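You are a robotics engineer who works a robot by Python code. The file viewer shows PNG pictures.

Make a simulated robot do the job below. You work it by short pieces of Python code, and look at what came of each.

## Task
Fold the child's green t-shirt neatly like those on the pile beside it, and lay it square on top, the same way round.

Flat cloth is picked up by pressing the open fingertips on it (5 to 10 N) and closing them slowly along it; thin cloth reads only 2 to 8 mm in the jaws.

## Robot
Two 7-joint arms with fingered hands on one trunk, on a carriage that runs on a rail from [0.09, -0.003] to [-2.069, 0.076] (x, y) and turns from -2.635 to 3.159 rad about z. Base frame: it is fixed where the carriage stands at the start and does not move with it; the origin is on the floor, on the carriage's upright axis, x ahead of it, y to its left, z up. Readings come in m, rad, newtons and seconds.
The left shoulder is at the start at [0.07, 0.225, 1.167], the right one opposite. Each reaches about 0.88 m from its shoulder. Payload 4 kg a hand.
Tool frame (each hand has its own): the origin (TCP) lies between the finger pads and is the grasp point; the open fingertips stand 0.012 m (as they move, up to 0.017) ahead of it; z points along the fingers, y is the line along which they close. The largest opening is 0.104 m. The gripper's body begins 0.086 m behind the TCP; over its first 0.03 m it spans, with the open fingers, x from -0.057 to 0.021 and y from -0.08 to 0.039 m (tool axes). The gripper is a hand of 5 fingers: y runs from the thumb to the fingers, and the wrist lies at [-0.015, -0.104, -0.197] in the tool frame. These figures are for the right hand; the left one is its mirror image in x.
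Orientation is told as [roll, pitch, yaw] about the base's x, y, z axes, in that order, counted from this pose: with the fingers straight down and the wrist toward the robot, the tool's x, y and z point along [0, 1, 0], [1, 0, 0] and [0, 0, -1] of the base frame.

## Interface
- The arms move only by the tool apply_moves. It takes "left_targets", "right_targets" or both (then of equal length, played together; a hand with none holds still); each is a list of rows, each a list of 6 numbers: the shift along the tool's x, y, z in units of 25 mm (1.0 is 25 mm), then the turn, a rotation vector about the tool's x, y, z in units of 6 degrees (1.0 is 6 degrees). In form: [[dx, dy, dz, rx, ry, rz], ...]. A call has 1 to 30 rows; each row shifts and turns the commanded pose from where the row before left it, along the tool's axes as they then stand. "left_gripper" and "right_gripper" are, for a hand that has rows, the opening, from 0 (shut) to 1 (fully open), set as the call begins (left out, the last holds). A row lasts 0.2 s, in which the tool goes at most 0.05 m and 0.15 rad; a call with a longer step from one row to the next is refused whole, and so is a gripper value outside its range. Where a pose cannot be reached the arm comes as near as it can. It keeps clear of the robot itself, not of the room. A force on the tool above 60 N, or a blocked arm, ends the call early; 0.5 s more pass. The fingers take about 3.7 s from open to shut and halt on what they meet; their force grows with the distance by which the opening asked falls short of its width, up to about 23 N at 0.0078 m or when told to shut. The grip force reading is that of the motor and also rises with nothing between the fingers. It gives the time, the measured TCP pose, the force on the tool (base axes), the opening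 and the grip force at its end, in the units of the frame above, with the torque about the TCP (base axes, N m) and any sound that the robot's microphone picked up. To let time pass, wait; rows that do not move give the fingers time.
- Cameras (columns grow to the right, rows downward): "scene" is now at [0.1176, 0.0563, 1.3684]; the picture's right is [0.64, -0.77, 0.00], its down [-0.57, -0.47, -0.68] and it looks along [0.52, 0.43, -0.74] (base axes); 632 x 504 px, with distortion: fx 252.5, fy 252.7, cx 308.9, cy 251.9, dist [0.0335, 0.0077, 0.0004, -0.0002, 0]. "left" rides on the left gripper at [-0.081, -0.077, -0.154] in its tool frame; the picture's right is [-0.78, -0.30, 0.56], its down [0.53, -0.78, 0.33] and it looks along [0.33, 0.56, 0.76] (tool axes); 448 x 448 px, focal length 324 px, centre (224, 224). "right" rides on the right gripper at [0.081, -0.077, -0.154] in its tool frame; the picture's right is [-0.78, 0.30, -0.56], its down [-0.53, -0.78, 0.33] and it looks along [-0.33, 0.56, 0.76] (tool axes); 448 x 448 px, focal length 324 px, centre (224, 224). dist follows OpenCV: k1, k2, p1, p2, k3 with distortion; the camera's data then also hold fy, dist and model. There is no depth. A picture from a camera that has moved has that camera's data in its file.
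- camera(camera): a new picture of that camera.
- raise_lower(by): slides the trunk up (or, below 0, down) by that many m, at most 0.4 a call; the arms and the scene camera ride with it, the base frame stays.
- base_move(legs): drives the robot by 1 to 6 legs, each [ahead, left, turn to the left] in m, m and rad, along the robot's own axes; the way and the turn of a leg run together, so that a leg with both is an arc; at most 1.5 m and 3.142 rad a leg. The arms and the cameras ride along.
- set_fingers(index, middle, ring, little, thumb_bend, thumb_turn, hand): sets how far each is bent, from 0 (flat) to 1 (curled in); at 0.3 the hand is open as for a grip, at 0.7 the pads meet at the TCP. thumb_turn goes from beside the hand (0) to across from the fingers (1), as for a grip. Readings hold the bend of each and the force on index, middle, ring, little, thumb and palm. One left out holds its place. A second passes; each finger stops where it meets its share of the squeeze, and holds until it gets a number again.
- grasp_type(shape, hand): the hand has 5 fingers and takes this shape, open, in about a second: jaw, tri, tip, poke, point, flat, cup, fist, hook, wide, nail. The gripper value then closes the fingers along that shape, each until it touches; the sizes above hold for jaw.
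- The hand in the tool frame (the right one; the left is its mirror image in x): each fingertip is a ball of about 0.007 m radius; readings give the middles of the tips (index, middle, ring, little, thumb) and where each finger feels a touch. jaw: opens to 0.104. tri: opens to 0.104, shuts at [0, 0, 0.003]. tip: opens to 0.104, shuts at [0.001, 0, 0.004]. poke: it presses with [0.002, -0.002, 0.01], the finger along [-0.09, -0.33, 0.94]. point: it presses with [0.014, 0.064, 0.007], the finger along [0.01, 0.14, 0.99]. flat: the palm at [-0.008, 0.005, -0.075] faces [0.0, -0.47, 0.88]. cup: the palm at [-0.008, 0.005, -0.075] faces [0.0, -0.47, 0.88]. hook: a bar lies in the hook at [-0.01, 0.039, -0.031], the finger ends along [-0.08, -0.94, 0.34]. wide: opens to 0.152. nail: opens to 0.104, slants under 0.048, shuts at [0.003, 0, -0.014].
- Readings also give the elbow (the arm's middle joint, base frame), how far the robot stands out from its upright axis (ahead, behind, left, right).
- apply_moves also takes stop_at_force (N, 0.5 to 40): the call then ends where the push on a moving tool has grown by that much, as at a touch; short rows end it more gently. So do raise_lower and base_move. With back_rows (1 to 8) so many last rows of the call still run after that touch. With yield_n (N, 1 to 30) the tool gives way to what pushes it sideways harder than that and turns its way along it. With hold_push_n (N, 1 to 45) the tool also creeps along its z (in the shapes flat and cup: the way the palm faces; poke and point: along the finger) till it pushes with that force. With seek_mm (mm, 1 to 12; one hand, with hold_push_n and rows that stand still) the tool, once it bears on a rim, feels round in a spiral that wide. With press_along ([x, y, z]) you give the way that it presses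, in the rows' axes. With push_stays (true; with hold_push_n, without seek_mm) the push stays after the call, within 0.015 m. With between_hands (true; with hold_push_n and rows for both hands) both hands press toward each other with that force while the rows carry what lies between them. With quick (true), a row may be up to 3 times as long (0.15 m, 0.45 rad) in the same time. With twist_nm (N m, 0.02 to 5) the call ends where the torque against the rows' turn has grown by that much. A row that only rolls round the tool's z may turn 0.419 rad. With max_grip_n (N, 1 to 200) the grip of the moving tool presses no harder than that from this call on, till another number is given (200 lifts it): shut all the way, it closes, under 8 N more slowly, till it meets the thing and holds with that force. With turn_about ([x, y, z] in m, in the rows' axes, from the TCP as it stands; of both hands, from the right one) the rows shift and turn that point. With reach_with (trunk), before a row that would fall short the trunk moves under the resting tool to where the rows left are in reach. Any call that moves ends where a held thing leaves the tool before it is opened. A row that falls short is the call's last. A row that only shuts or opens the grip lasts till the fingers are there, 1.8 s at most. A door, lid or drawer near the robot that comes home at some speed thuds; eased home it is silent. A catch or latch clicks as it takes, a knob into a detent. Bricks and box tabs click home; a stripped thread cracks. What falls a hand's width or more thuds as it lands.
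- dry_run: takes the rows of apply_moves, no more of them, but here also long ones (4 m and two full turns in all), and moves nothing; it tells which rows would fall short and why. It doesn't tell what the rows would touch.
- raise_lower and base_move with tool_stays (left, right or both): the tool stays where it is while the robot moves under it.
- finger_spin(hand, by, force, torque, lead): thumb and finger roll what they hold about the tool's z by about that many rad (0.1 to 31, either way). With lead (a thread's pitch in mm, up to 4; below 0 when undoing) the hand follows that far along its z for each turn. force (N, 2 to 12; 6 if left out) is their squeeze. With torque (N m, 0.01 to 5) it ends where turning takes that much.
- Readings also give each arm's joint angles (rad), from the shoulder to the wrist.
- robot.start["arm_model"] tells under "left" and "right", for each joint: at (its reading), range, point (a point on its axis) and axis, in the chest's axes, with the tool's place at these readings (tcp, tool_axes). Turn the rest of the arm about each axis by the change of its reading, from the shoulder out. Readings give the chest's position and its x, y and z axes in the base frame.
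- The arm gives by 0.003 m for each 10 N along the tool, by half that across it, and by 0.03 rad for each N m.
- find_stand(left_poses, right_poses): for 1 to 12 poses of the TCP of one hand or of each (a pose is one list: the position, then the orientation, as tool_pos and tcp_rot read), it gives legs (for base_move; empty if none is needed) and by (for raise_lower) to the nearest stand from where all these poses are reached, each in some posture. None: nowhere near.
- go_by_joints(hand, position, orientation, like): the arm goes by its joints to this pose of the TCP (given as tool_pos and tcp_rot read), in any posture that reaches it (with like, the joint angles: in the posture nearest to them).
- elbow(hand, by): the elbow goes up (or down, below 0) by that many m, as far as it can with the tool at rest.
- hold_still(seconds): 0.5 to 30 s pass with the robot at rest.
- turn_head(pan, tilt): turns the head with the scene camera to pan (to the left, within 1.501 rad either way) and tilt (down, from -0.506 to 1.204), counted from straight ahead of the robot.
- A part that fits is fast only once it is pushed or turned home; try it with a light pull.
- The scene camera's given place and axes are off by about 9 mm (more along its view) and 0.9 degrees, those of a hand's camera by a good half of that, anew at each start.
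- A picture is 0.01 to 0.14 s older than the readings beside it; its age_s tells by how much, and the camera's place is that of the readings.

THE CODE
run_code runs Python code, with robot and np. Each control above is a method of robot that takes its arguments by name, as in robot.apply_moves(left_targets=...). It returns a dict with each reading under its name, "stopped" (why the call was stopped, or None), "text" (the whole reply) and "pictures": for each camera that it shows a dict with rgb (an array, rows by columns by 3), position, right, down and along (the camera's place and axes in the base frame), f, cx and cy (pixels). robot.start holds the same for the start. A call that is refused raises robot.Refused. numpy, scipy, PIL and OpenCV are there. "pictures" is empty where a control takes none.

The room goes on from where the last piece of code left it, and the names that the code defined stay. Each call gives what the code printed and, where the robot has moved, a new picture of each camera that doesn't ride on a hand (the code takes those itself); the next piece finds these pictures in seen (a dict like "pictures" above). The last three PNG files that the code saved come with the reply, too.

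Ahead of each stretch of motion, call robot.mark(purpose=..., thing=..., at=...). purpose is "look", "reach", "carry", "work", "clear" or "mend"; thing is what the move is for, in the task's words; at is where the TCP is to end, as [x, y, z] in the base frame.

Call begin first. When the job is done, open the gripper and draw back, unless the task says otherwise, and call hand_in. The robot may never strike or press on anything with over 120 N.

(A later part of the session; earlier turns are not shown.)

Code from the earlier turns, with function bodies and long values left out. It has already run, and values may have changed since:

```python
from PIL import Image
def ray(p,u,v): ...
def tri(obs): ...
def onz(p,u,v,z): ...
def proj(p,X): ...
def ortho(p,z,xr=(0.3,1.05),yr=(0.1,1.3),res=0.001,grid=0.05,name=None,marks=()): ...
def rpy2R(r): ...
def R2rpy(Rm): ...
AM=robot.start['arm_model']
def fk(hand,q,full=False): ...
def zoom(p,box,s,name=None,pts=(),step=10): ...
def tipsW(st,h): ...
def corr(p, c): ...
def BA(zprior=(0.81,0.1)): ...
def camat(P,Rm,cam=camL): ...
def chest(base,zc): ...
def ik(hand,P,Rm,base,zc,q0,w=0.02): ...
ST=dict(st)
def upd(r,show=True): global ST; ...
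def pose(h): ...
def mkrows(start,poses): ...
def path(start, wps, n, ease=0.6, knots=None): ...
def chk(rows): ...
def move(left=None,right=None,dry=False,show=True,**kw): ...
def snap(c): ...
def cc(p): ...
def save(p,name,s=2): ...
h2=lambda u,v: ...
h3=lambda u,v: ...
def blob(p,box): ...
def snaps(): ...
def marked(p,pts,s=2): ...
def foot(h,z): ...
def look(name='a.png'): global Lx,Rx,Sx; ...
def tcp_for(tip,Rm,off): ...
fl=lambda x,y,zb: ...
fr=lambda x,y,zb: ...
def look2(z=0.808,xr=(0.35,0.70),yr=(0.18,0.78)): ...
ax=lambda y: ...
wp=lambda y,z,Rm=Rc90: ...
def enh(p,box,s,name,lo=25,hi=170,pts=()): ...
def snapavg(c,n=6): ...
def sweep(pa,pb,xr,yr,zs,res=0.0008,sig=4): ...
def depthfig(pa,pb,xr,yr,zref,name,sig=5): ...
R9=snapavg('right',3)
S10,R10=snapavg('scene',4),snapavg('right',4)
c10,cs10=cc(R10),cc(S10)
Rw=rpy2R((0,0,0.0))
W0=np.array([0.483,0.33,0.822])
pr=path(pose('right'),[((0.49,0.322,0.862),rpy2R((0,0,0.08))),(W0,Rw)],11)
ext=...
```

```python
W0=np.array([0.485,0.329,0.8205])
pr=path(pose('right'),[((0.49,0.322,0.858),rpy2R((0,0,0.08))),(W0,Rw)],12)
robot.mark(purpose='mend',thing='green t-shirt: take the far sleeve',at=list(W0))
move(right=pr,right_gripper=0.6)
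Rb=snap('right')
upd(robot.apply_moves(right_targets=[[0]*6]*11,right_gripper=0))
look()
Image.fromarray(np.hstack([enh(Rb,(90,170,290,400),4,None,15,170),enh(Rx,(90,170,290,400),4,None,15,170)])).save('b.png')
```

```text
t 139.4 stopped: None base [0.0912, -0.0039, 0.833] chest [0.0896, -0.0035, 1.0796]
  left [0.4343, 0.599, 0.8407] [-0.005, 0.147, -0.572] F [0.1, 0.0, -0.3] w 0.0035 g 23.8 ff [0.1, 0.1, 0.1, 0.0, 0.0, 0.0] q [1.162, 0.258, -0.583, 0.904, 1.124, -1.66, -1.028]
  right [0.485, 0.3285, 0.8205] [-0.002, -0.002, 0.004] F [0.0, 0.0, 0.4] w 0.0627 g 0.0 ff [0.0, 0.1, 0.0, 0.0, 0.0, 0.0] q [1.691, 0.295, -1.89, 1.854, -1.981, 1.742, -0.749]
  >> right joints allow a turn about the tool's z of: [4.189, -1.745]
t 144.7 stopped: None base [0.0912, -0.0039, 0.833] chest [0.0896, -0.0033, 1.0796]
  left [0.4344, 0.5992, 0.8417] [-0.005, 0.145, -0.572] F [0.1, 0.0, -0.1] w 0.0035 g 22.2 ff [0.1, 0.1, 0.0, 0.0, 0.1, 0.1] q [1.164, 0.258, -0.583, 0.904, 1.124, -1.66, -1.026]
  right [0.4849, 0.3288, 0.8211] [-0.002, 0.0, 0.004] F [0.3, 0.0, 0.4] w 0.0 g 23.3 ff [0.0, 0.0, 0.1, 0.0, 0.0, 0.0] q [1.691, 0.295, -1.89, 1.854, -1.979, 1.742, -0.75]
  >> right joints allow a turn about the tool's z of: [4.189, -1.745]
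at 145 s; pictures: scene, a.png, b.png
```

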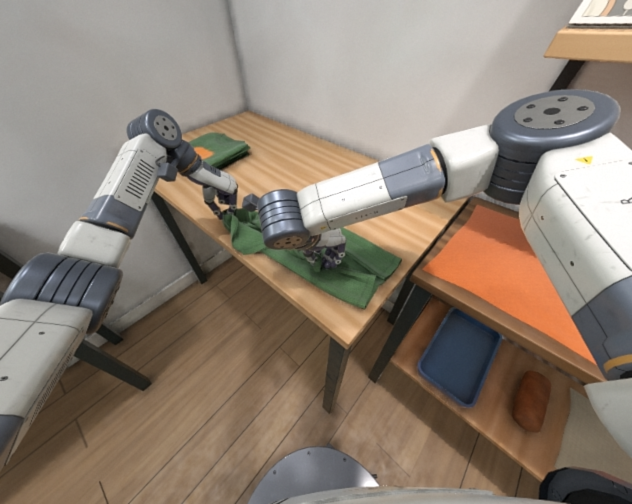

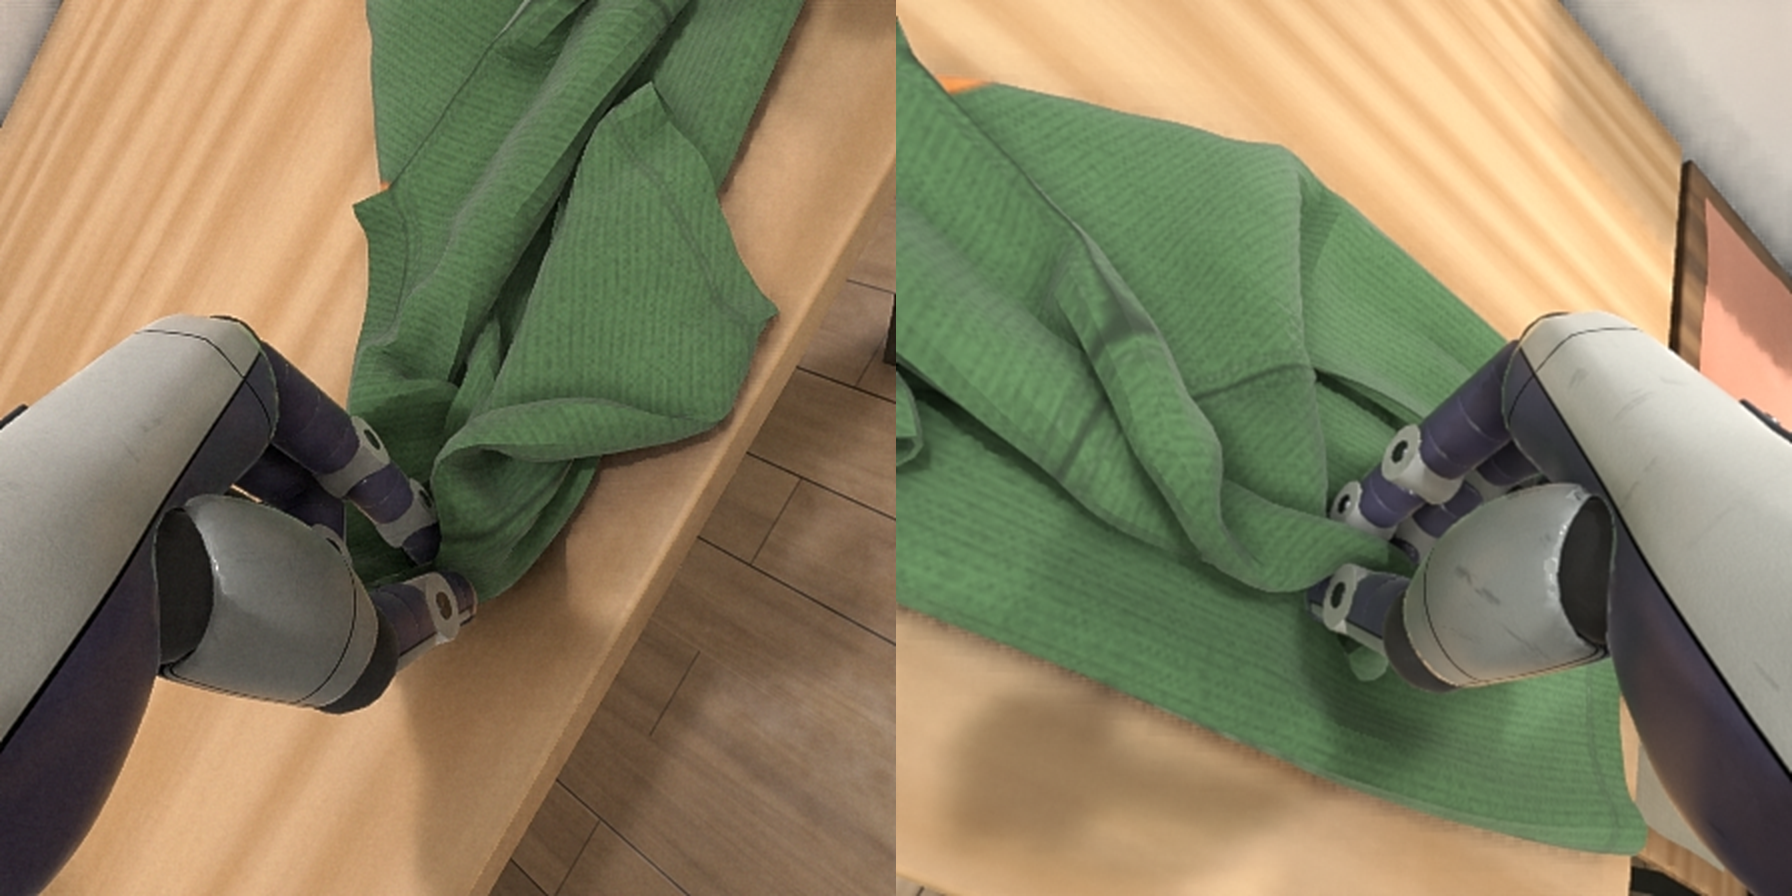

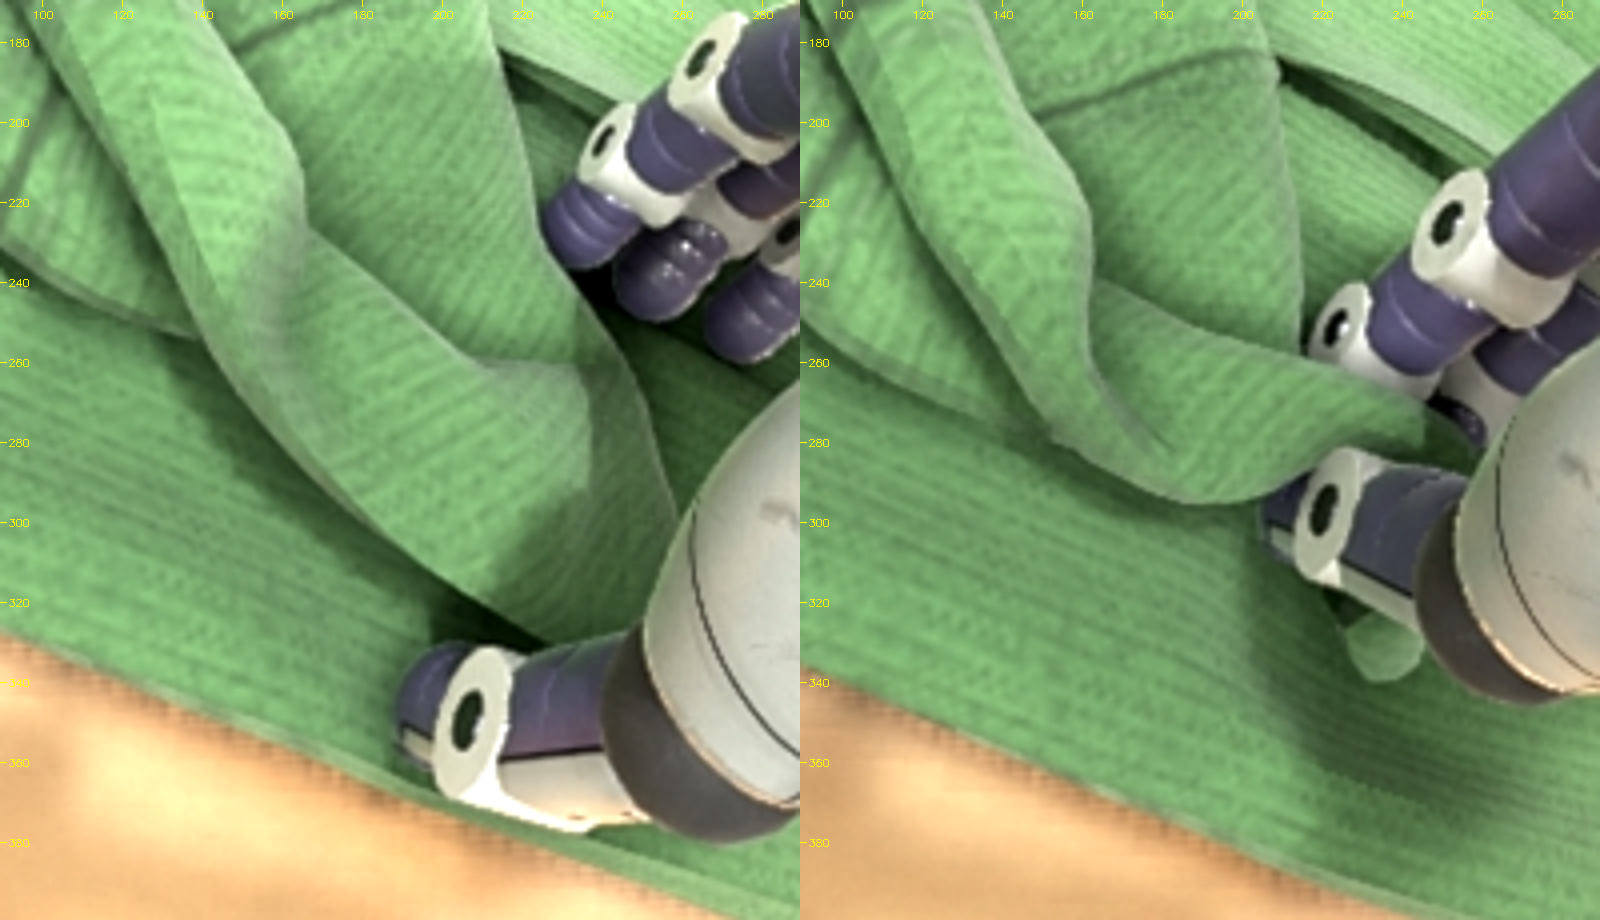

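```python
Rr1=rpy2R((0,-0.3,0.8))
pr=path(pose('right'),[((0.495,0.34,0.868),rpy2R((0,0,0.05))),((0.565,0.43,0.93),rpy2R((0,-0.08,0.35))),((0.67,0.51,0.915),rpy2R((0,-0.2,0.62))),((0.755,0.55,0.868),Rr1)],24)
pl=path(pose('left'),[((0.398,0.628,0.85),rpy2R((0,0.1,-0.45)))],24)
r=move(left=pl,right=pr,dry=True)
if 'every row is in reach' in r['text']:
    robot.mark(purpose='mend',thing='green t-shirt: stretch the shoulders flat',at=list(pr[-1][0]))
    move(left=pl,right=pr)
    look()
    enh(Sx,(190,150,420,320),5,'b.png',25,200)
    ortho(cc(Sx),0.808,xr=(0.33,0.88),yr=(0.12,0.75),res=0.0006,name='o.png')
```

```text
[(np.float64(0.0026), np.float64(0.007)), (np.float64(0.0242), np.float64(0.054))]
every row is in reach
left fingertips at the last pose, as now bent (base frame): [[0.402, 0.624, 0.846], [0.404, 0.634, 0.909], [0.411, 0.65, 0.915], [0.415, 0.661, 0.92], [0.39, 0.632, 0.849]]
right fingertips at the last pose, as now bent (base frame): [[0.755, 0.557, 0.865], [0.767, 0.543, 0.865], [0.776, 0.529, 0.868], [0.785, 0.517, 0.88], [0.749, 0.543, 0.862]]
t 150.0 stopped: None base [0.0912, -0.0039, 0.833] chest [0.0896, -0.0032, 1.0796]
  left [0.3983, 0.628, 0.8499] [-0.002, 0.105, -0.457] F [1.8, -0.1, 0.2] w 0.0032 g 23.1 ff [0.1, 0.0, 0.1, 0.0, 0.0, 0.0] q [1.115, 0.358, -0.517, 0.997, 1.143, -1.66, -0.96]
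  right [0.7556, 0.5493, 0.8686] [-0.002, -0.304, 0.798] F [-1.9, 0.1, -0.4] w 0.0 g 22.3 ff [0.0, 0.0, 0.1, 0.0, 0.1, 0.1] q [1.569, 0.154, -1.836, 0.654, -2.079, 0.658, -2.217]
  >> left joints allow a turn about the tool's z of: [0.524, -2.269]
  >> right joints allow a turn about the tool's z of: [0.524, -0.175]
at 151 s; pictures: scene, a.png, b.png, o.png
```

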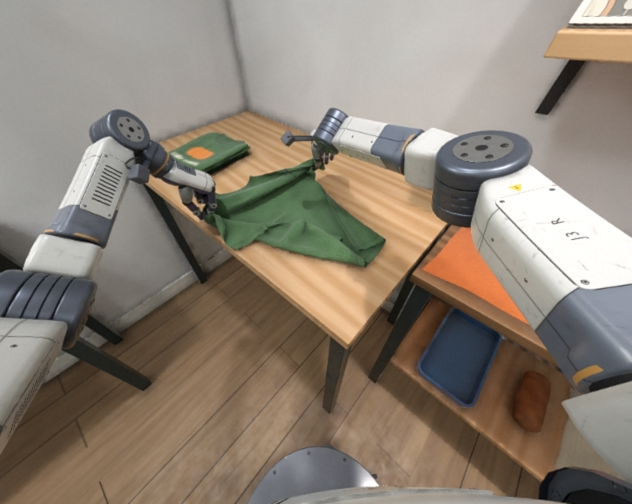

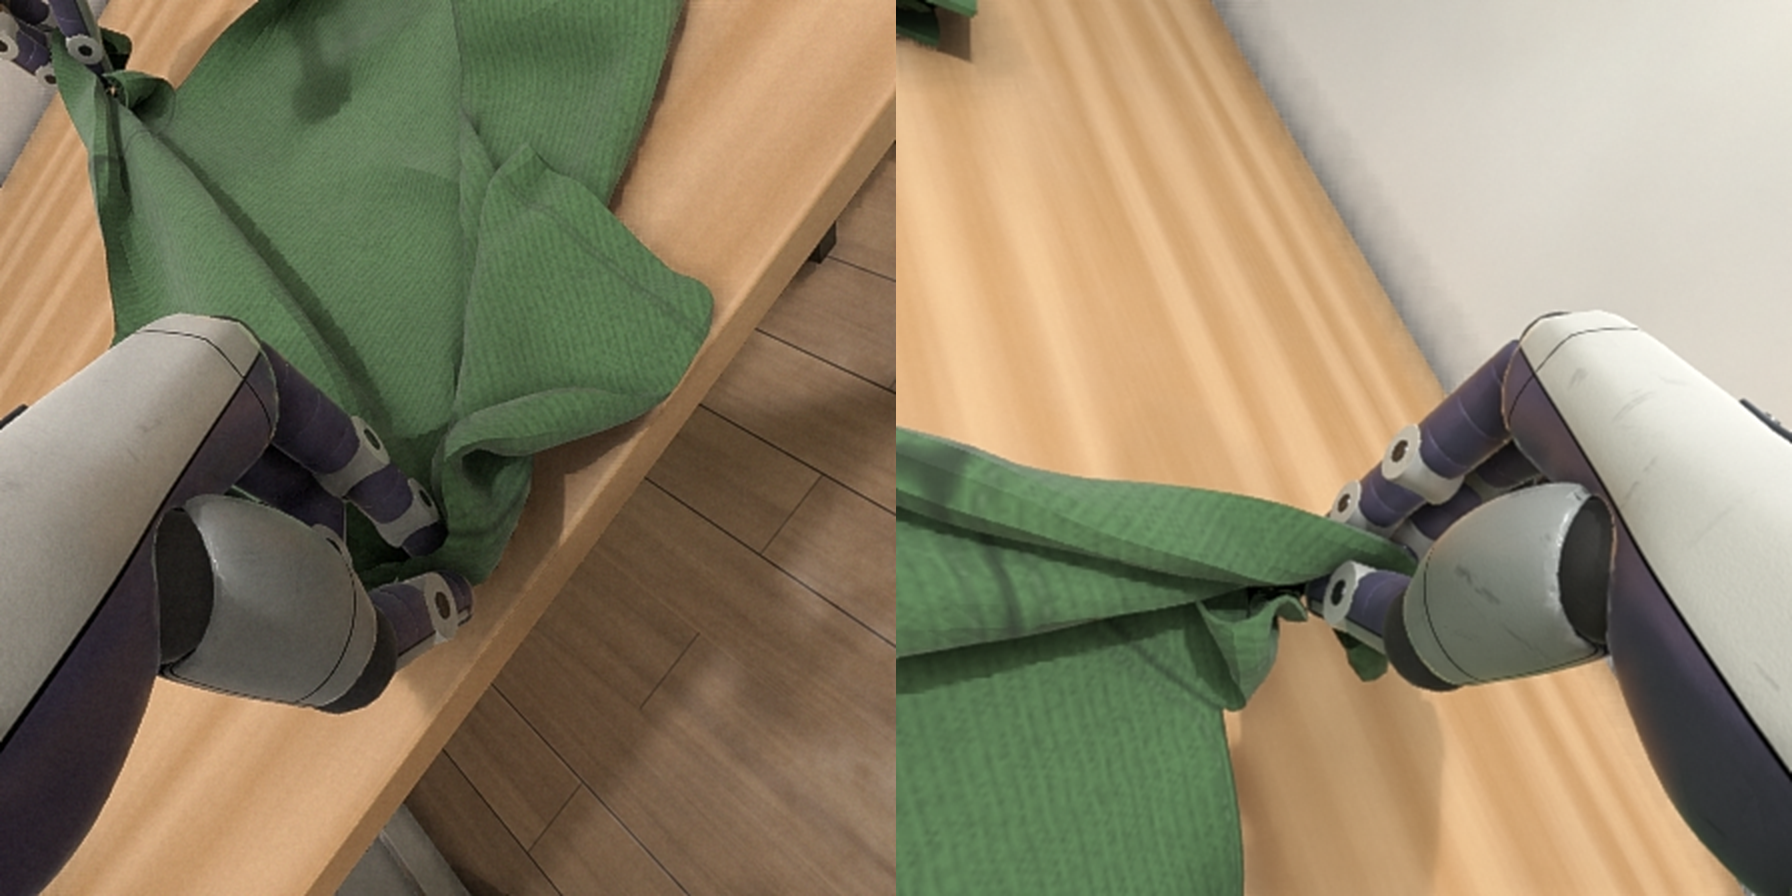

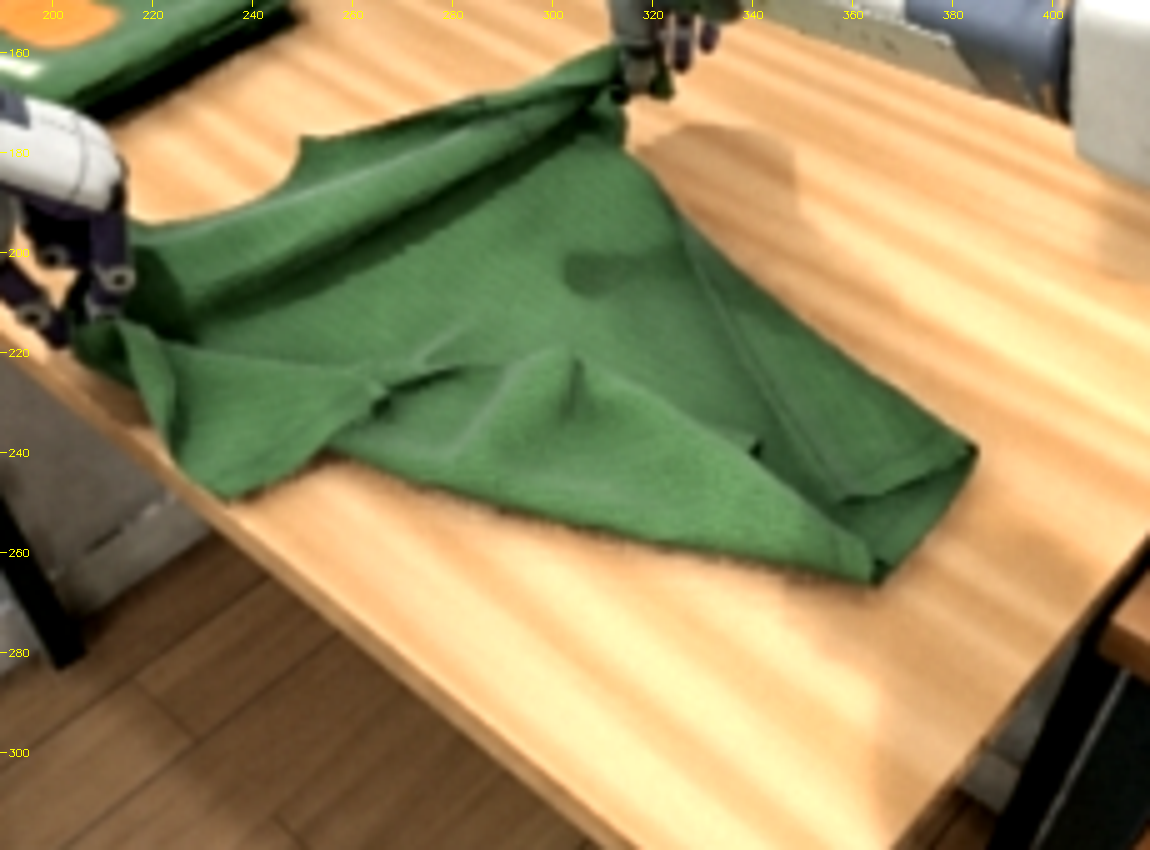

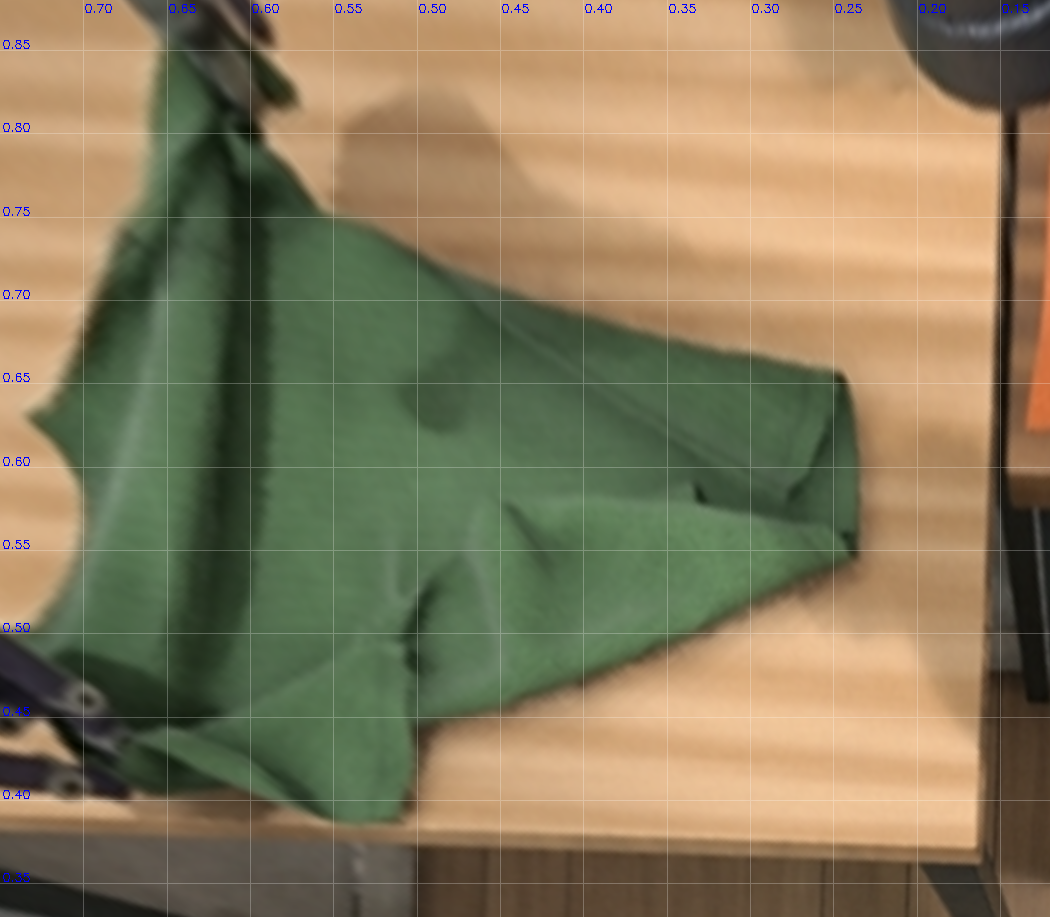

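```python
look2(0.805,(0.33,0.95),(0.10,0.85))
print(ST.keys())
for h in ['left','right']:
    print(h, pose(h))
```

```text
dict_keys(['stopped', 'text', 'time_s', 'left_tool_pos', 'left_tcp_rot', 'left_contact_force', 'left_torque', 'left_grip_width', 'left_grip_force', 'left_shape', 'left_bend', 'left_finger forces', 'left_fingertips', 'left_joint angles', 'left_elbow', 'right_tool_pos', 'right_tcp_rot', 'right_contact_force', 'right_torque', 'right_grip_width', 'right_grip_force', 'right_shape', 'right_bend', 'right_finger forces', 'right_fingertips', 'right_joint angles', 'right_elbow', 'trunk travel left (down, up)', 'robot x, y, heading', 'stands out', 'chest position', 'chest axes', 'head pan, tilt', 'pictures', 'arm_model', "left joints allow a turn about the tool's z of", "right joints allow a turn about the tool's z of", 'left_mean force', 'right_mean force', 'stopped in row 4 (right hand)', 'cut short'])
left (array([0.3983, 0.628 , 0.8499]), array([[ 0.4411,  0.8924, -0.0949],
       [ 0.8975, -0.4388,  0.0445],
       [-0.002 , -0.1048, -0.9945]]))
right (array([0.7556, 0.5493, 0.8686]), array([[-0.7155,  0.6661,  0.2104],
       [ 0.6986,  0.6831,  0.2129],
       [-0.0019,  0.2993, -0.9541]]))
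at 151 s; pictures: a.png, c.png
```

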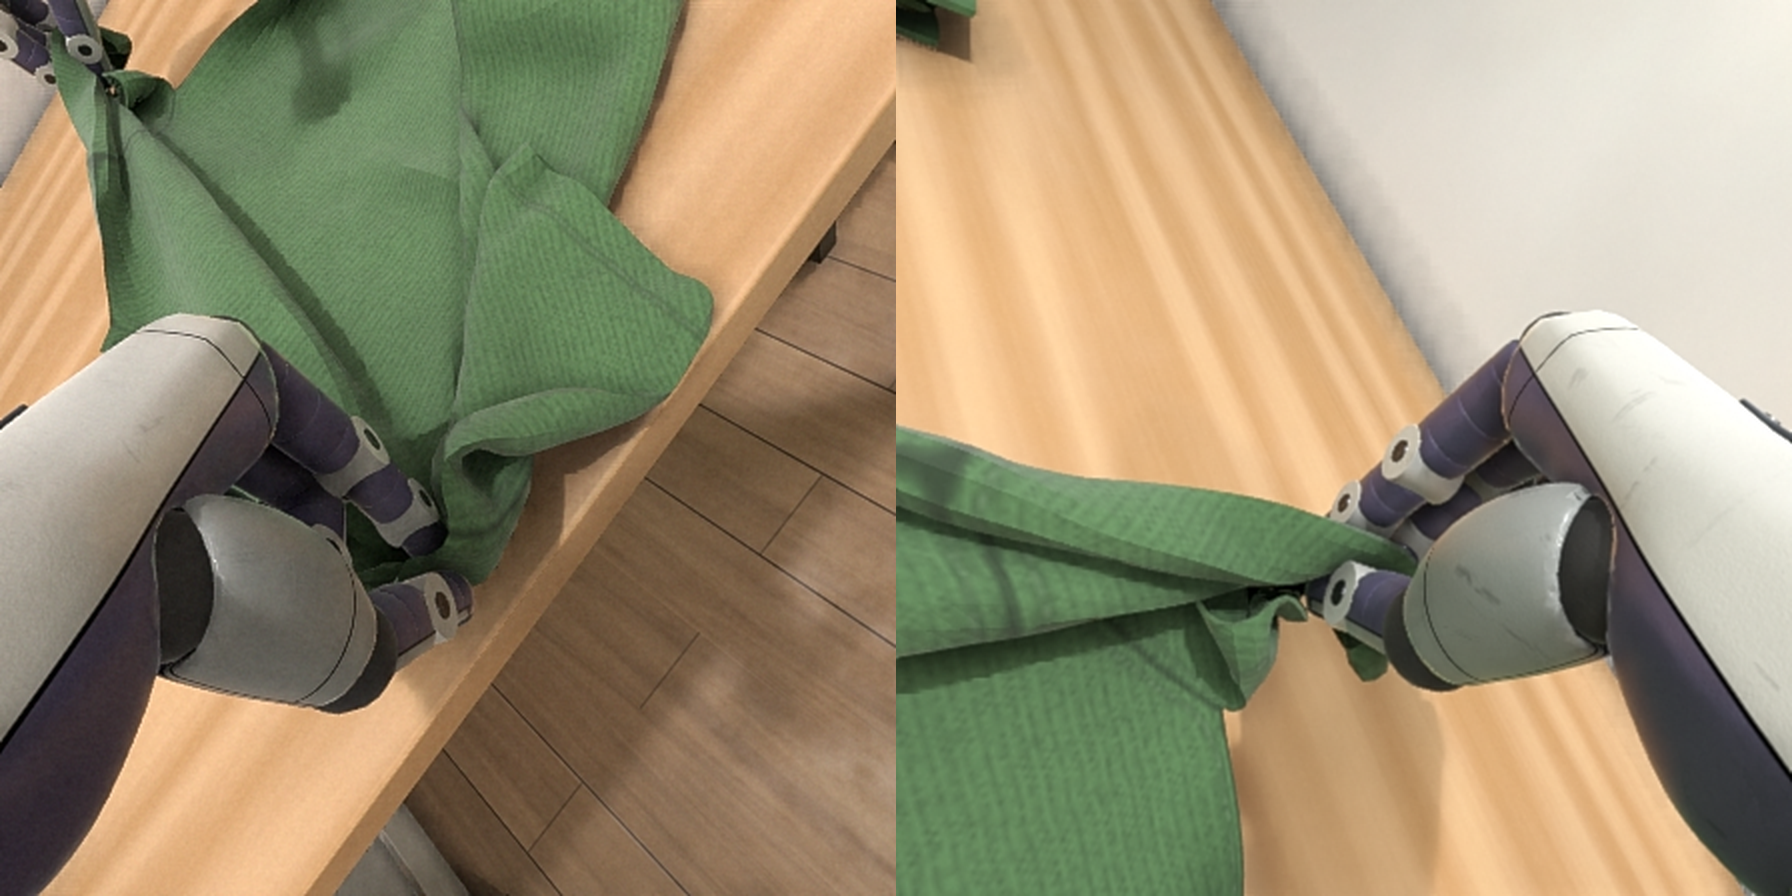

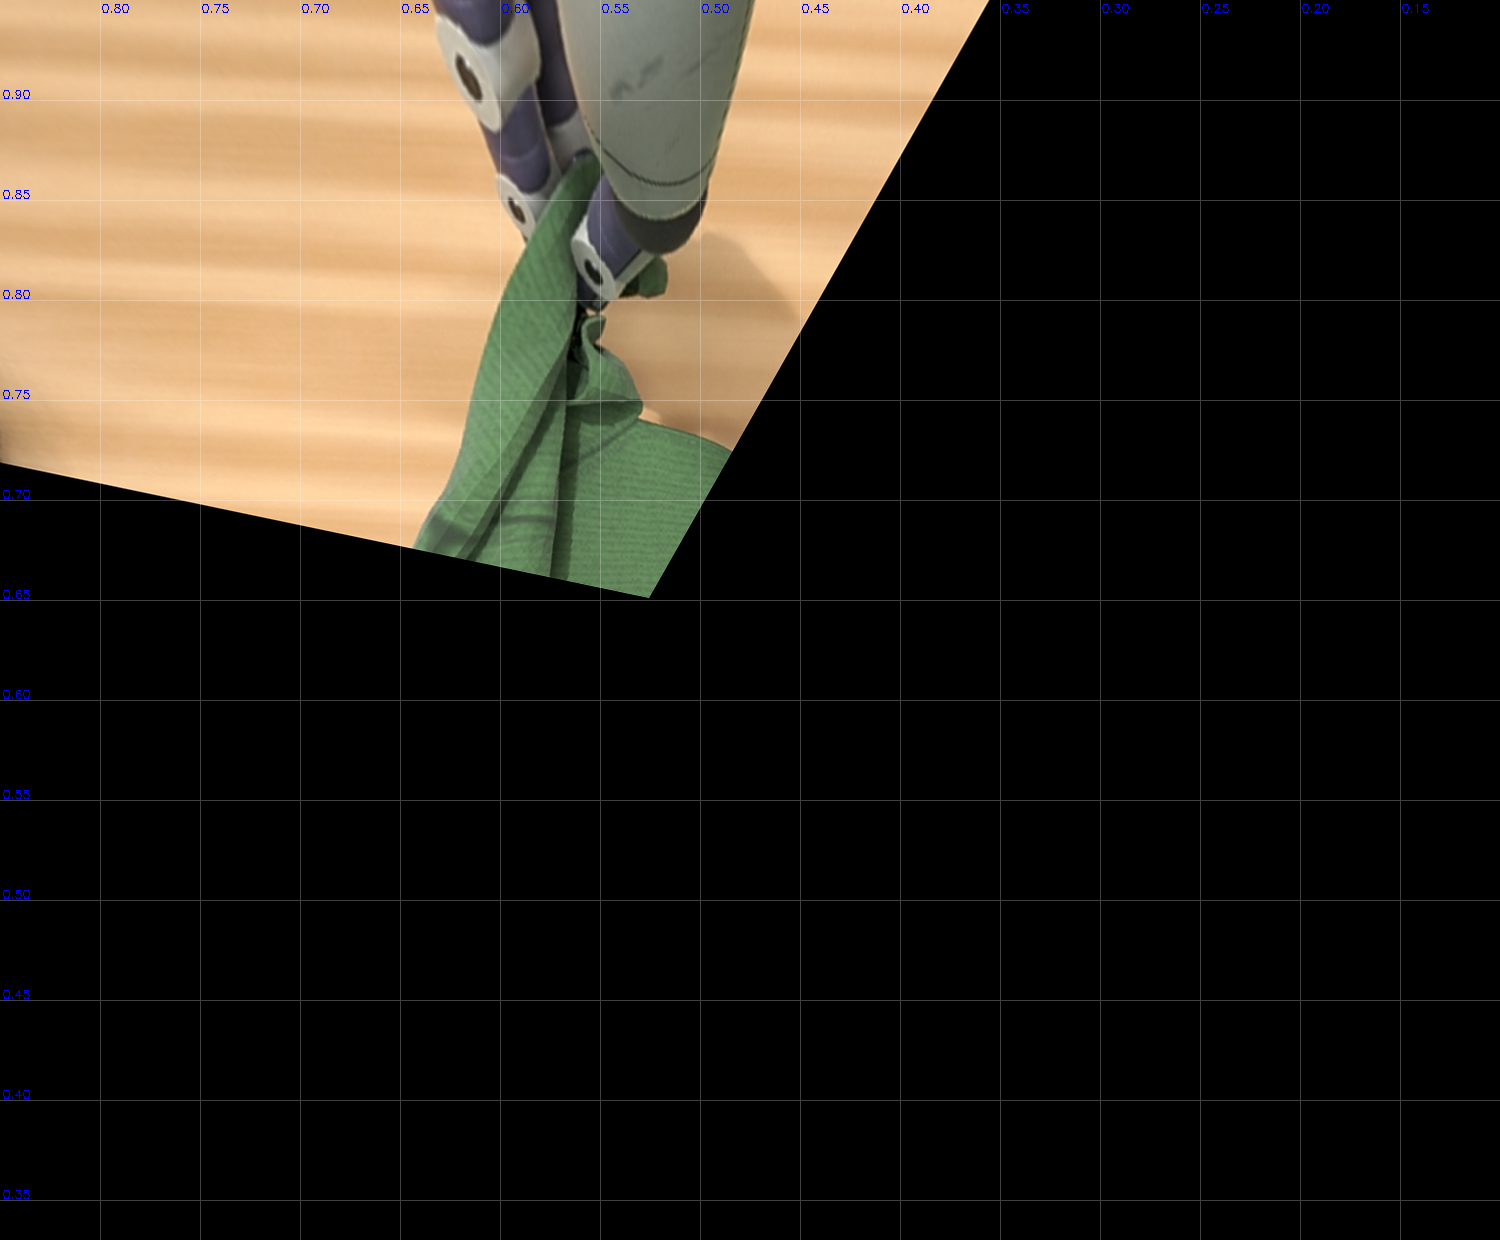

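```python
S5=snapavg('scene',6)
enh(S5,(170,130,520,400),4,'a.png',lo=10,hi=230)
ortho(cc(S5),0.806,xr=(0.33,0.85),yr=(0.12,0.80),res=0.0006,name='b.png')
ortho(cc(Lx),0.806,xr=(0.33,0.85),yr=(0.12,0.80),res=0.0006,name='c.png')
```

```text
at 151 s; pictures: a.png, b.png, c.png
```

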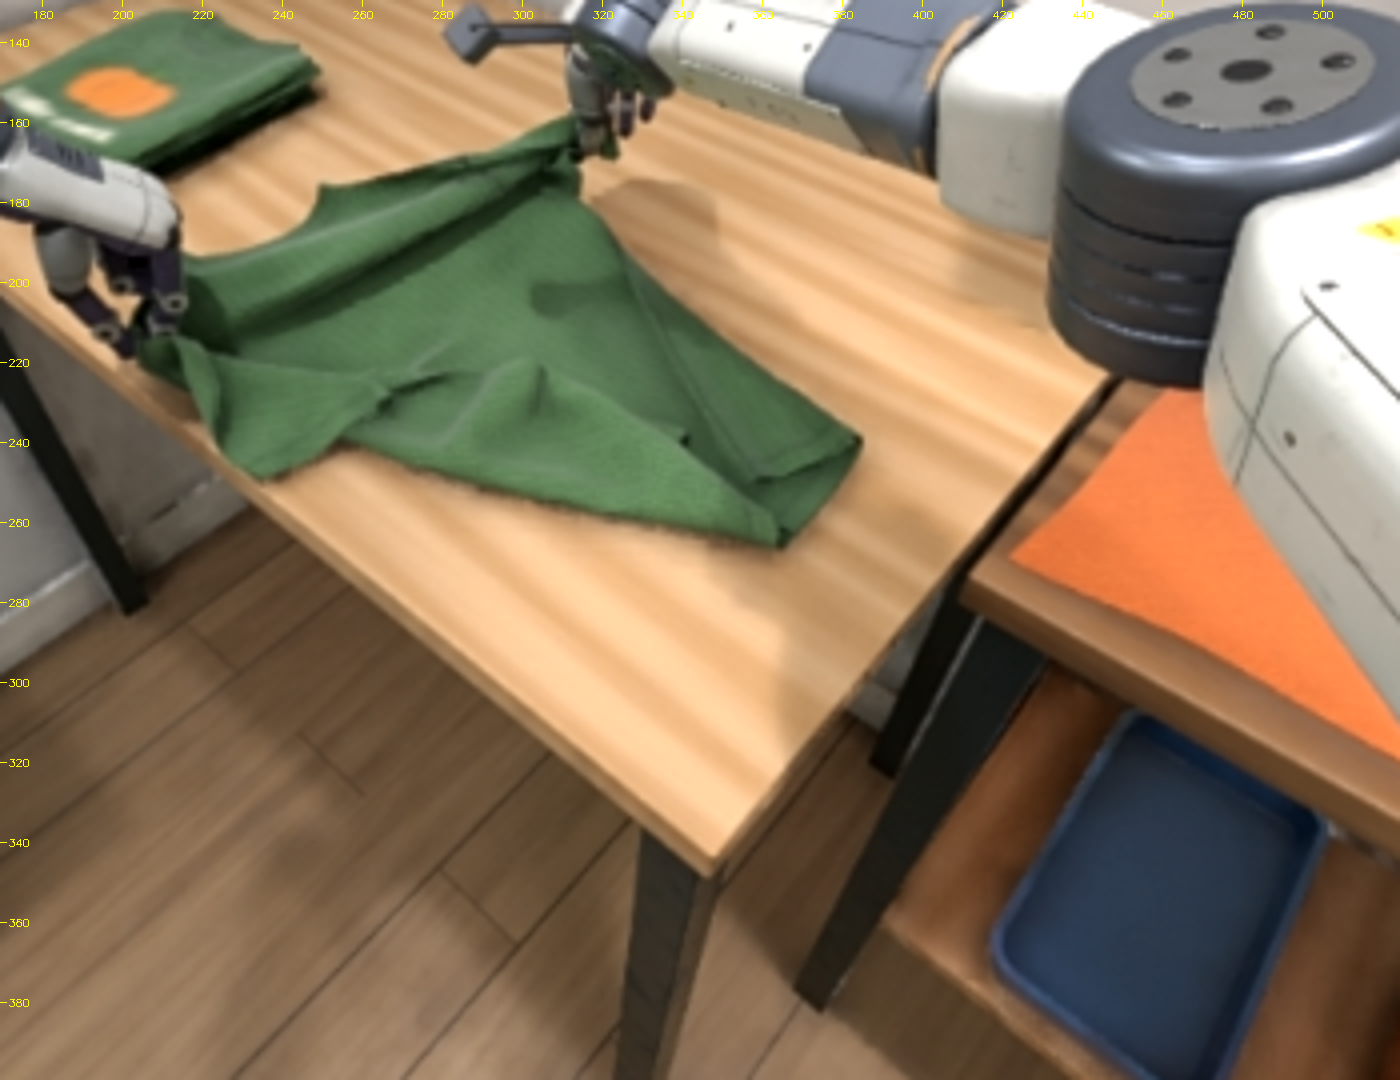

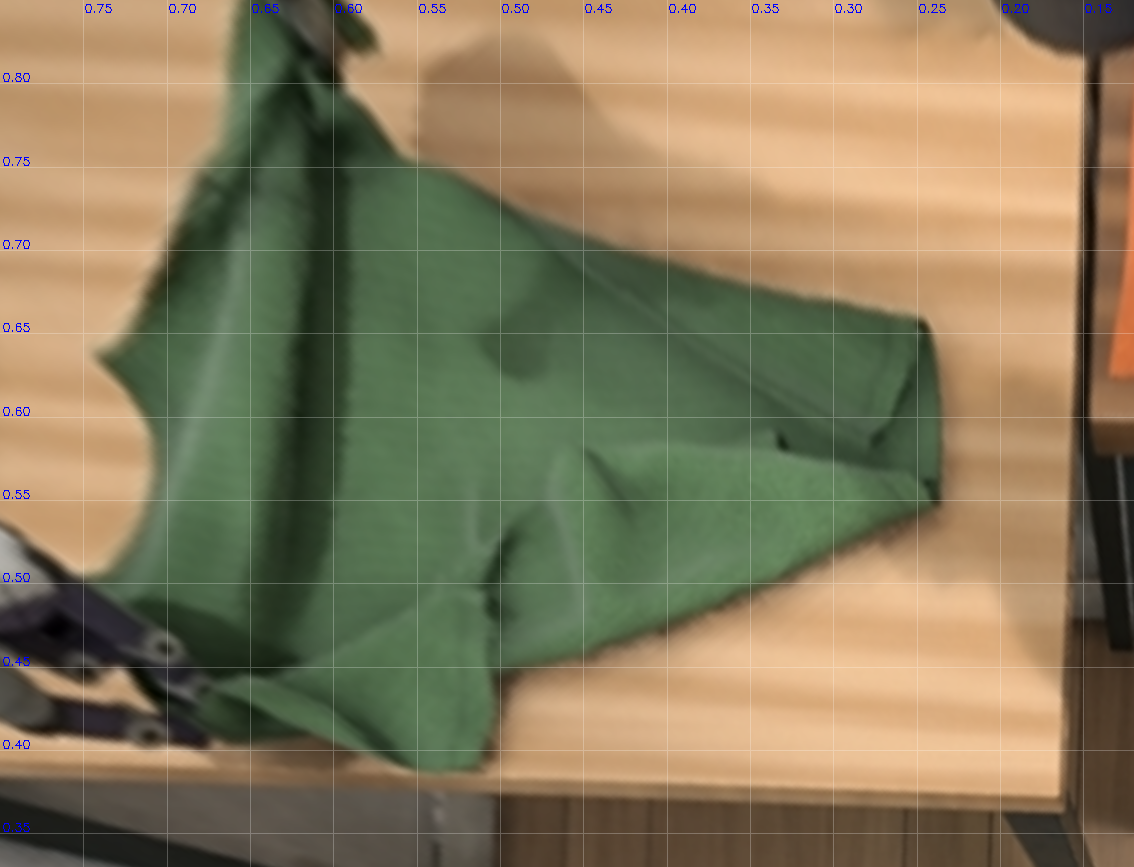

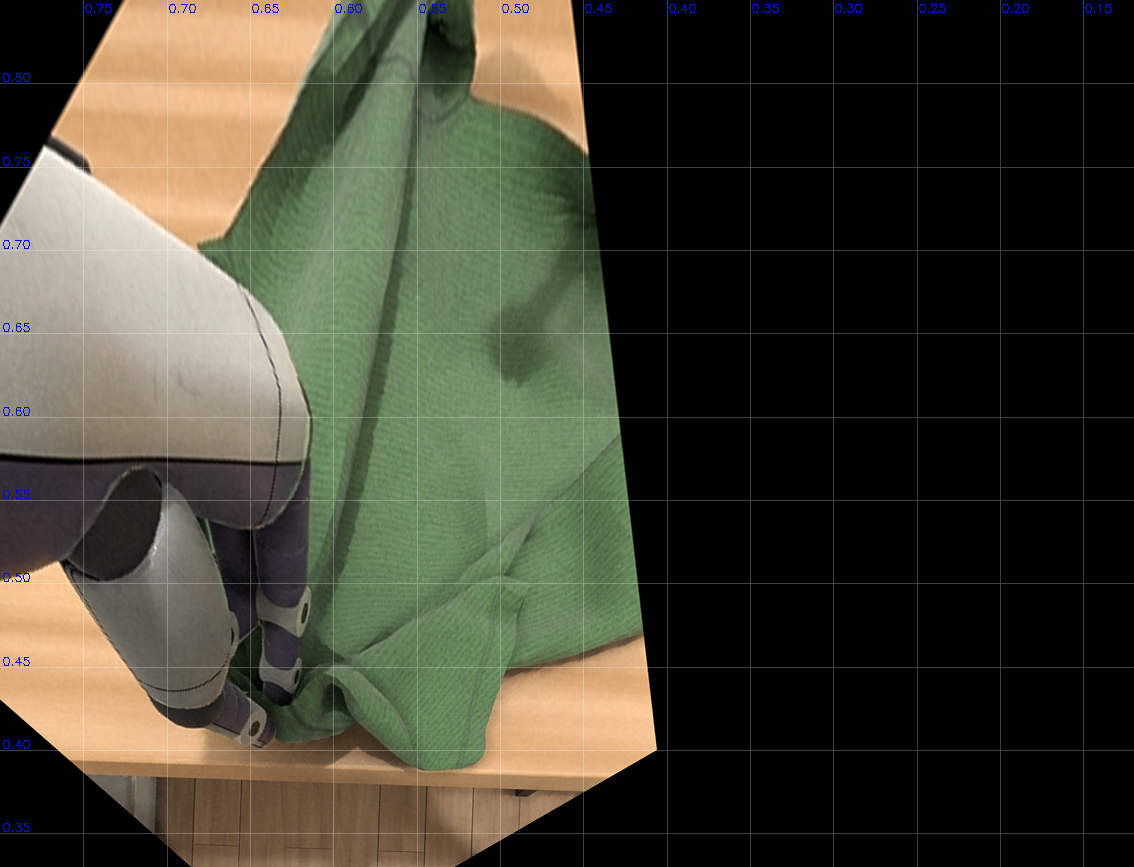

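```python
print(ST['trunk travel left (down, up)'],ST['chest position'],ST['right_joint angles'],ST['left_joint angles'],ST['right_elbow'],ST['left_elbow'])
print(AM['right']['range'],AM['left']['range'])
print(fk('right',ST['right_joint angles'],True)[2])
def uvof(p,x,y,z=0.806): return proj(cc(p),np.array([x,y,z]))
for nm,a,b in [('far neck',(0.636,0.743),(0.705,0.682)),('far armpit',(0.757,0.56),(0.792,0.517))]:
    ua=uvof(S5,*a);ub=uvof(Lx,*b)
    print(nm,tri([(cc(S5),*ua),(cc(Lx),*ub)]))
PL,RL=pose('left');PR,RR=pose('right')
for pit in(-0.3,-0.2,-0.1):
    l=path((PL,RL),[((0.388,0.695,0.828),RL)],8);r=path((PR,RR),[((0.736,0.595,0.816),rpy2R((0,pit,0.85)))],8)
    move(left=l,right=r,dry=True)
```

```text
[-0.576, 0.364] [0.0896, -0.0032, 1.0796] [1.569, 0.154, -1.836, 0.654, -2.079, 0.658, -2.217] [1.115, 0.358, -0.517, 0.997, 1.143, -1.66, -0.96] [0.556, 0.124, 1.073] [0.09, 0.493, 0.954]
[[-1.15192, 2.96706], [-0.40143, 2.56563], [-2.56563, 2.56563], [0.03491, 2.51327], [-2.86234, 2.86234], [-2.00713, 2.00713], [-3.00197, 3.00197]] [[-1.15192, 2.96706], [-0.40143, 2.56563], [-2.56563, 2.56563], [0.03491, 2.51327], [-2.86234, 2.86234], [-2.00713, 2.00713], [-3.00197, 3.00197]]
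[[ 0.07   -0.155   0.    ]
 [ 0.07   -0.225   0.    ]
 [ 0.1708 -0.2406 -0.0001]
 [ 0.409  -0.2581 -0.0058]
 [ 0.5082 -0.2281 -0.0182]
 [ 0.6983 -0.1285 -0.0532]
 [ 0.7431 -0.13   -0.0852]]
far neck (array([0.57  , 0.6476, 0.8743]), [np.float64(0.0001204682196738945), np.float64(0.00012046821967385445)])
far armpit (array([0.7169, 0.5273, 0.8379]), [np.float64(0.0006391051961145363), np.float64(0.0006391051961147067)])
[(np.float64(0.0117), np.float64(0.0)), (np.float64(0.0119), np.float64(0.009))]
right hand would fall short: row 6, 7, 8 (row 6: the arm is stretched; short by 0.008 m and 0.0 rad; no clear posture reaches the last pose from here; with reach_with the robot looks for a place from which the rows are in reach)
left fingertips at the last pose, as now bent (base frame): [[0.392, 0.691, 0.824], [0.394, 0.701, 0.887], [0.4, 0.718, 0.893], [0.405, 0.728, 0.898], [0.38, 0.698, 0.826]]
right fingertips at the last pose, as now bent (base frame): [[0.735, 0.603, 0.812], [0.746, 0.587, 0.813], [0.757, 0.576, 0.816], [0.767, 0.564, 0.827], [0.73, 0.589, 0.81]]
[(np.float64(0.0117), np.float64(0.0)), (np.float64(0.0119), np.float64(0.019))]
right hand would fall short: row 5, 6, 7, 8 (row 5: the arm is stretched; short by 0.012 m and 0.017 rad; no clear posture reaches the last pose from here; with reach_with the robot looks for a place from which the rows are in reach)
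left fingertips at the last pose, as now bent (base frame): [[0.392, 0.691, 0.824], [0.394, 0.701, 0.887], [0.4, 0.718, 0.893], [0.405, 0.728, 0.898], [0.38, 0.698, 0.826]]
right fingertips at the last pose, as now bent (base frame): [[0.735, 0.602, 0.812], [0.746, 0.587, 0.813], [0.757, 0.576, 0.816], [0.768, 0.565, 0.828], [0.729, 0.588, 0.811]]
[(np.float64(0.0117), np.float64(0.0)), (np.float64(0.0119), np.float64(0.035))]
right hand would fall short: row 4, 5, 6, 7, 8 (row 4: the arm is stretched; short by 0.009 m and 0.017 rad; no clear posture reaches the last pose from here; with reach_with the robot looks for a place from which the rows are in reach)
left fingertips at the last pose, as now bent (base frame): [[0.392, 0.691, 0.824], [0.394, 0.701, 0.887], [0.4, 0.718, 0.893], [0.405, 0.728, 0.898], [0.38, 0.698, 0.826]]
right fingertips at the last pose, as now bent (base frame): [[0.735, 0.602, 0.811], [0.745, 0.587, 0.813], [0.757, 0.576, 0.816], [0.768, 0.566, 0.828], [0.729, 0.588, 0.812]]
at 151 s; pictures: scene
```

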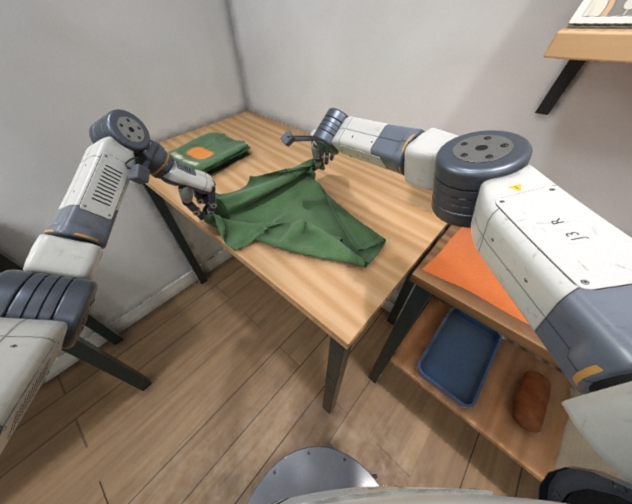

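```python
robot.mark(purpose='mend',thing='green t-shirt',at=[0.736,0.595,0.816])
r=upd(robot.base_move(legs=[[0,0,0.22]],tool_stays='both'))
r=upd(robot.turn_head(pan=-0.33,tilt=0.83),False)
PL,RL=pose('left');PR,RR=pose('right')
for pit in(-0.3,-0.2,-0.1):
    l=path((PL,RL),[((0.388,0.695,0.828),RL)],8);r=path((PR,RR),[((0.736,0.595,0.816),rpy2R((0,pit,0.85)))],8)
    move(left=l,right=r,dry=True)
```

```text
t 153.5 stopped: None base [0.0926, -0.0045, 1.054] chest [0.0897, -0.0034, 1.0796]
  left [0.3961, 0.6293, 0.8501] [0.0, 0.101, -0.45] F [1.6, -0.2, -0.1] w 0.0032 g 22.8 ff [0.0, 0.0, 0.0, 0.0, 0.1, 0.0] q [1.326, -0.003, -0.6, 0.52, 1.1, -1.552, -1.168]
  right [0.754, 0.5509, 0.8681] [0.0, -0.309, 0.803] F [-1.6, 0.2, -0.3] w 0.0 g 22.8 ff [0.0, 0.0, 0.0, 0.0, 0.0, 0.0] q [1.639, 0.59, -1.899, 1.079, -2.276, 0.745, -1.941]
[(np.float64(0.0115), np.float64(0.0)), (np.float64(0.0116), np.float64(0.008))]
left hand would fall short: row 3, 4, 5, 6, 7, 8 (row 3: joint 4 at its end (1 is at the shoulder); short by 0.004 m and 0.0 rad; no clear posture reaches the last pose from here; it does with the tool turned by [0.471, -0.227, -0.052] rad about the base axes; with reach_with the robot looks for a place from which the rows are in reach)
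left fingertips at the last pose, as now bent (base frame): [[0.392, 0.691, 0.824], [0.394, 0.701, 0.887], [0.4, 0.718, 0.893], [0.404, 0.728, 0.898], [0.38, 0.699, 0.826]]
right fingertips at the last pose, as now bent (base frame): [[0.735, 0.603, 0.813], [0.746, 0.587, 0.813], [0.757, 0.576, 0.816], [0.767, 0.564, 0.828], [0.73, 0.589, 0.81]]
[(np.float64(0.0115), np.float64(0.0)), (np.float64(0.0116), np.float64(0.019))]
left hand would fall short: row 3, 4, 5, 6, 7, 8 (row 3: joint 4 at its end (1 is at the shoulder); short by 0.004 m and 0.0 rad; no clear posture reaches the last pose from here; it does with the tool turned by [0.471, -0.227, -0.052] rad about the base axes; with reach_with the robot looks for a place from which the rows are in reach)
left fingertips at the last pose, as now bent (base frame): [[0.392, 0.691, 0.824], [0.394, 0.701, 0.887], [0.4, 0.718, 0.893], [0.404, 0.728, 0.898], [0.38, 0.699, 0.826]]
right fingertips at the last pose, as now bent (base frame): [[0.735, 0.602, 0.812], [0.746, 0.587, 0.813], [0.758, 0.576, 0.816], [0.768, 0.565, 0.828], [0.73, 0.589, 0.811]]
[(np.float64(0.0115), np.float64(0.0)), (np.float64(0.0116), np.float64(0.035))]
left hand would fall short: row 3, 4, 5, 6, 7, 8 (row 3: joint 4 at its end (1 is at the shoulder); short by 0.004 m and 0.0 rad; no clear posture reaches the last pose from here; it does with the tool turned by [0.471, -0.227, -0.052] rad about the base axes; with reach_with the robot looks for a place from which the rows are in reach)
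left fingertips at the last pose, as now bent (base frame): [[0.392, 0.691, 0.824], [0.394, 0.701, 0.887], [0.4, 0.718, 0.893], [0.404, 0.728, 0.898], [0.38, 0.699, 0.826]]
right fingertips at the last pose, as now bent (base frame): [[0.735, 0.602, 0.811], [0.746, 0.587, 0.813], [0.757, 0.576, 0.816], [0.769, 0.566, 0.828], [0.729, 0.588, 0.812]]
at 155 s; pictures: scene
```

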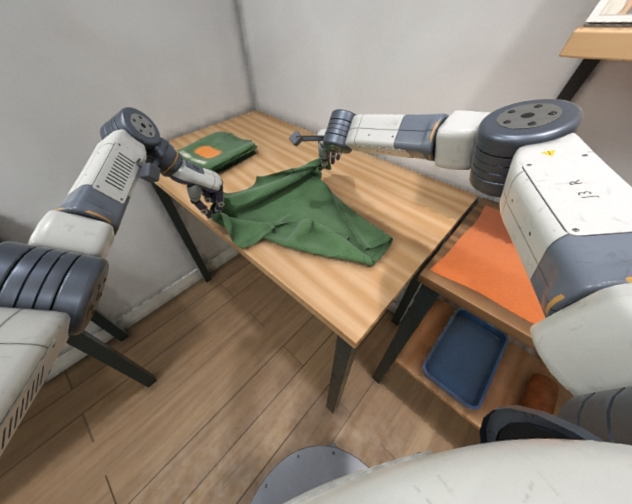

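```python
import io,contextlib
def okay(left=None,right=None,v=False):
    with contextlib.redirect_stdout(io.StringIO()):
        r=move(left=left,right=right,dry=True)
    t=r['text'];g=[l for l in t.split('\n') if 'fall short' in l]
    if v or g: print('   ',' | '.join(x[:230] for x in g) if g else 'ok')
    return not g
PL,RL=pose('left');PR,RR=pose('right')
for rp in[(0.1,0.1,-0.25),(0.15,0.05,-0.15),(0.2,0.0,-0.1),(0.25,0,-0.3),(0.1,0,0.0)]:
    l=path((PL,RL),[((0.388,0.692,0.828),rpy2R(rp))],8);r=path((PR,RR),[((0.736,0.595,0.816),rpy2R((0,-0.12,0.85)))],8)
    print(rp,okay(l,r))
```

```text
(0.1, 0.1, -0.25) True
(0.15, 0.05, -0.15) True
(0.2, 0.0, -0.1) True
(0.25, 0, -0.3) True
(0.1, 0, 0.0) True
at 155 s; pictures: scene
```

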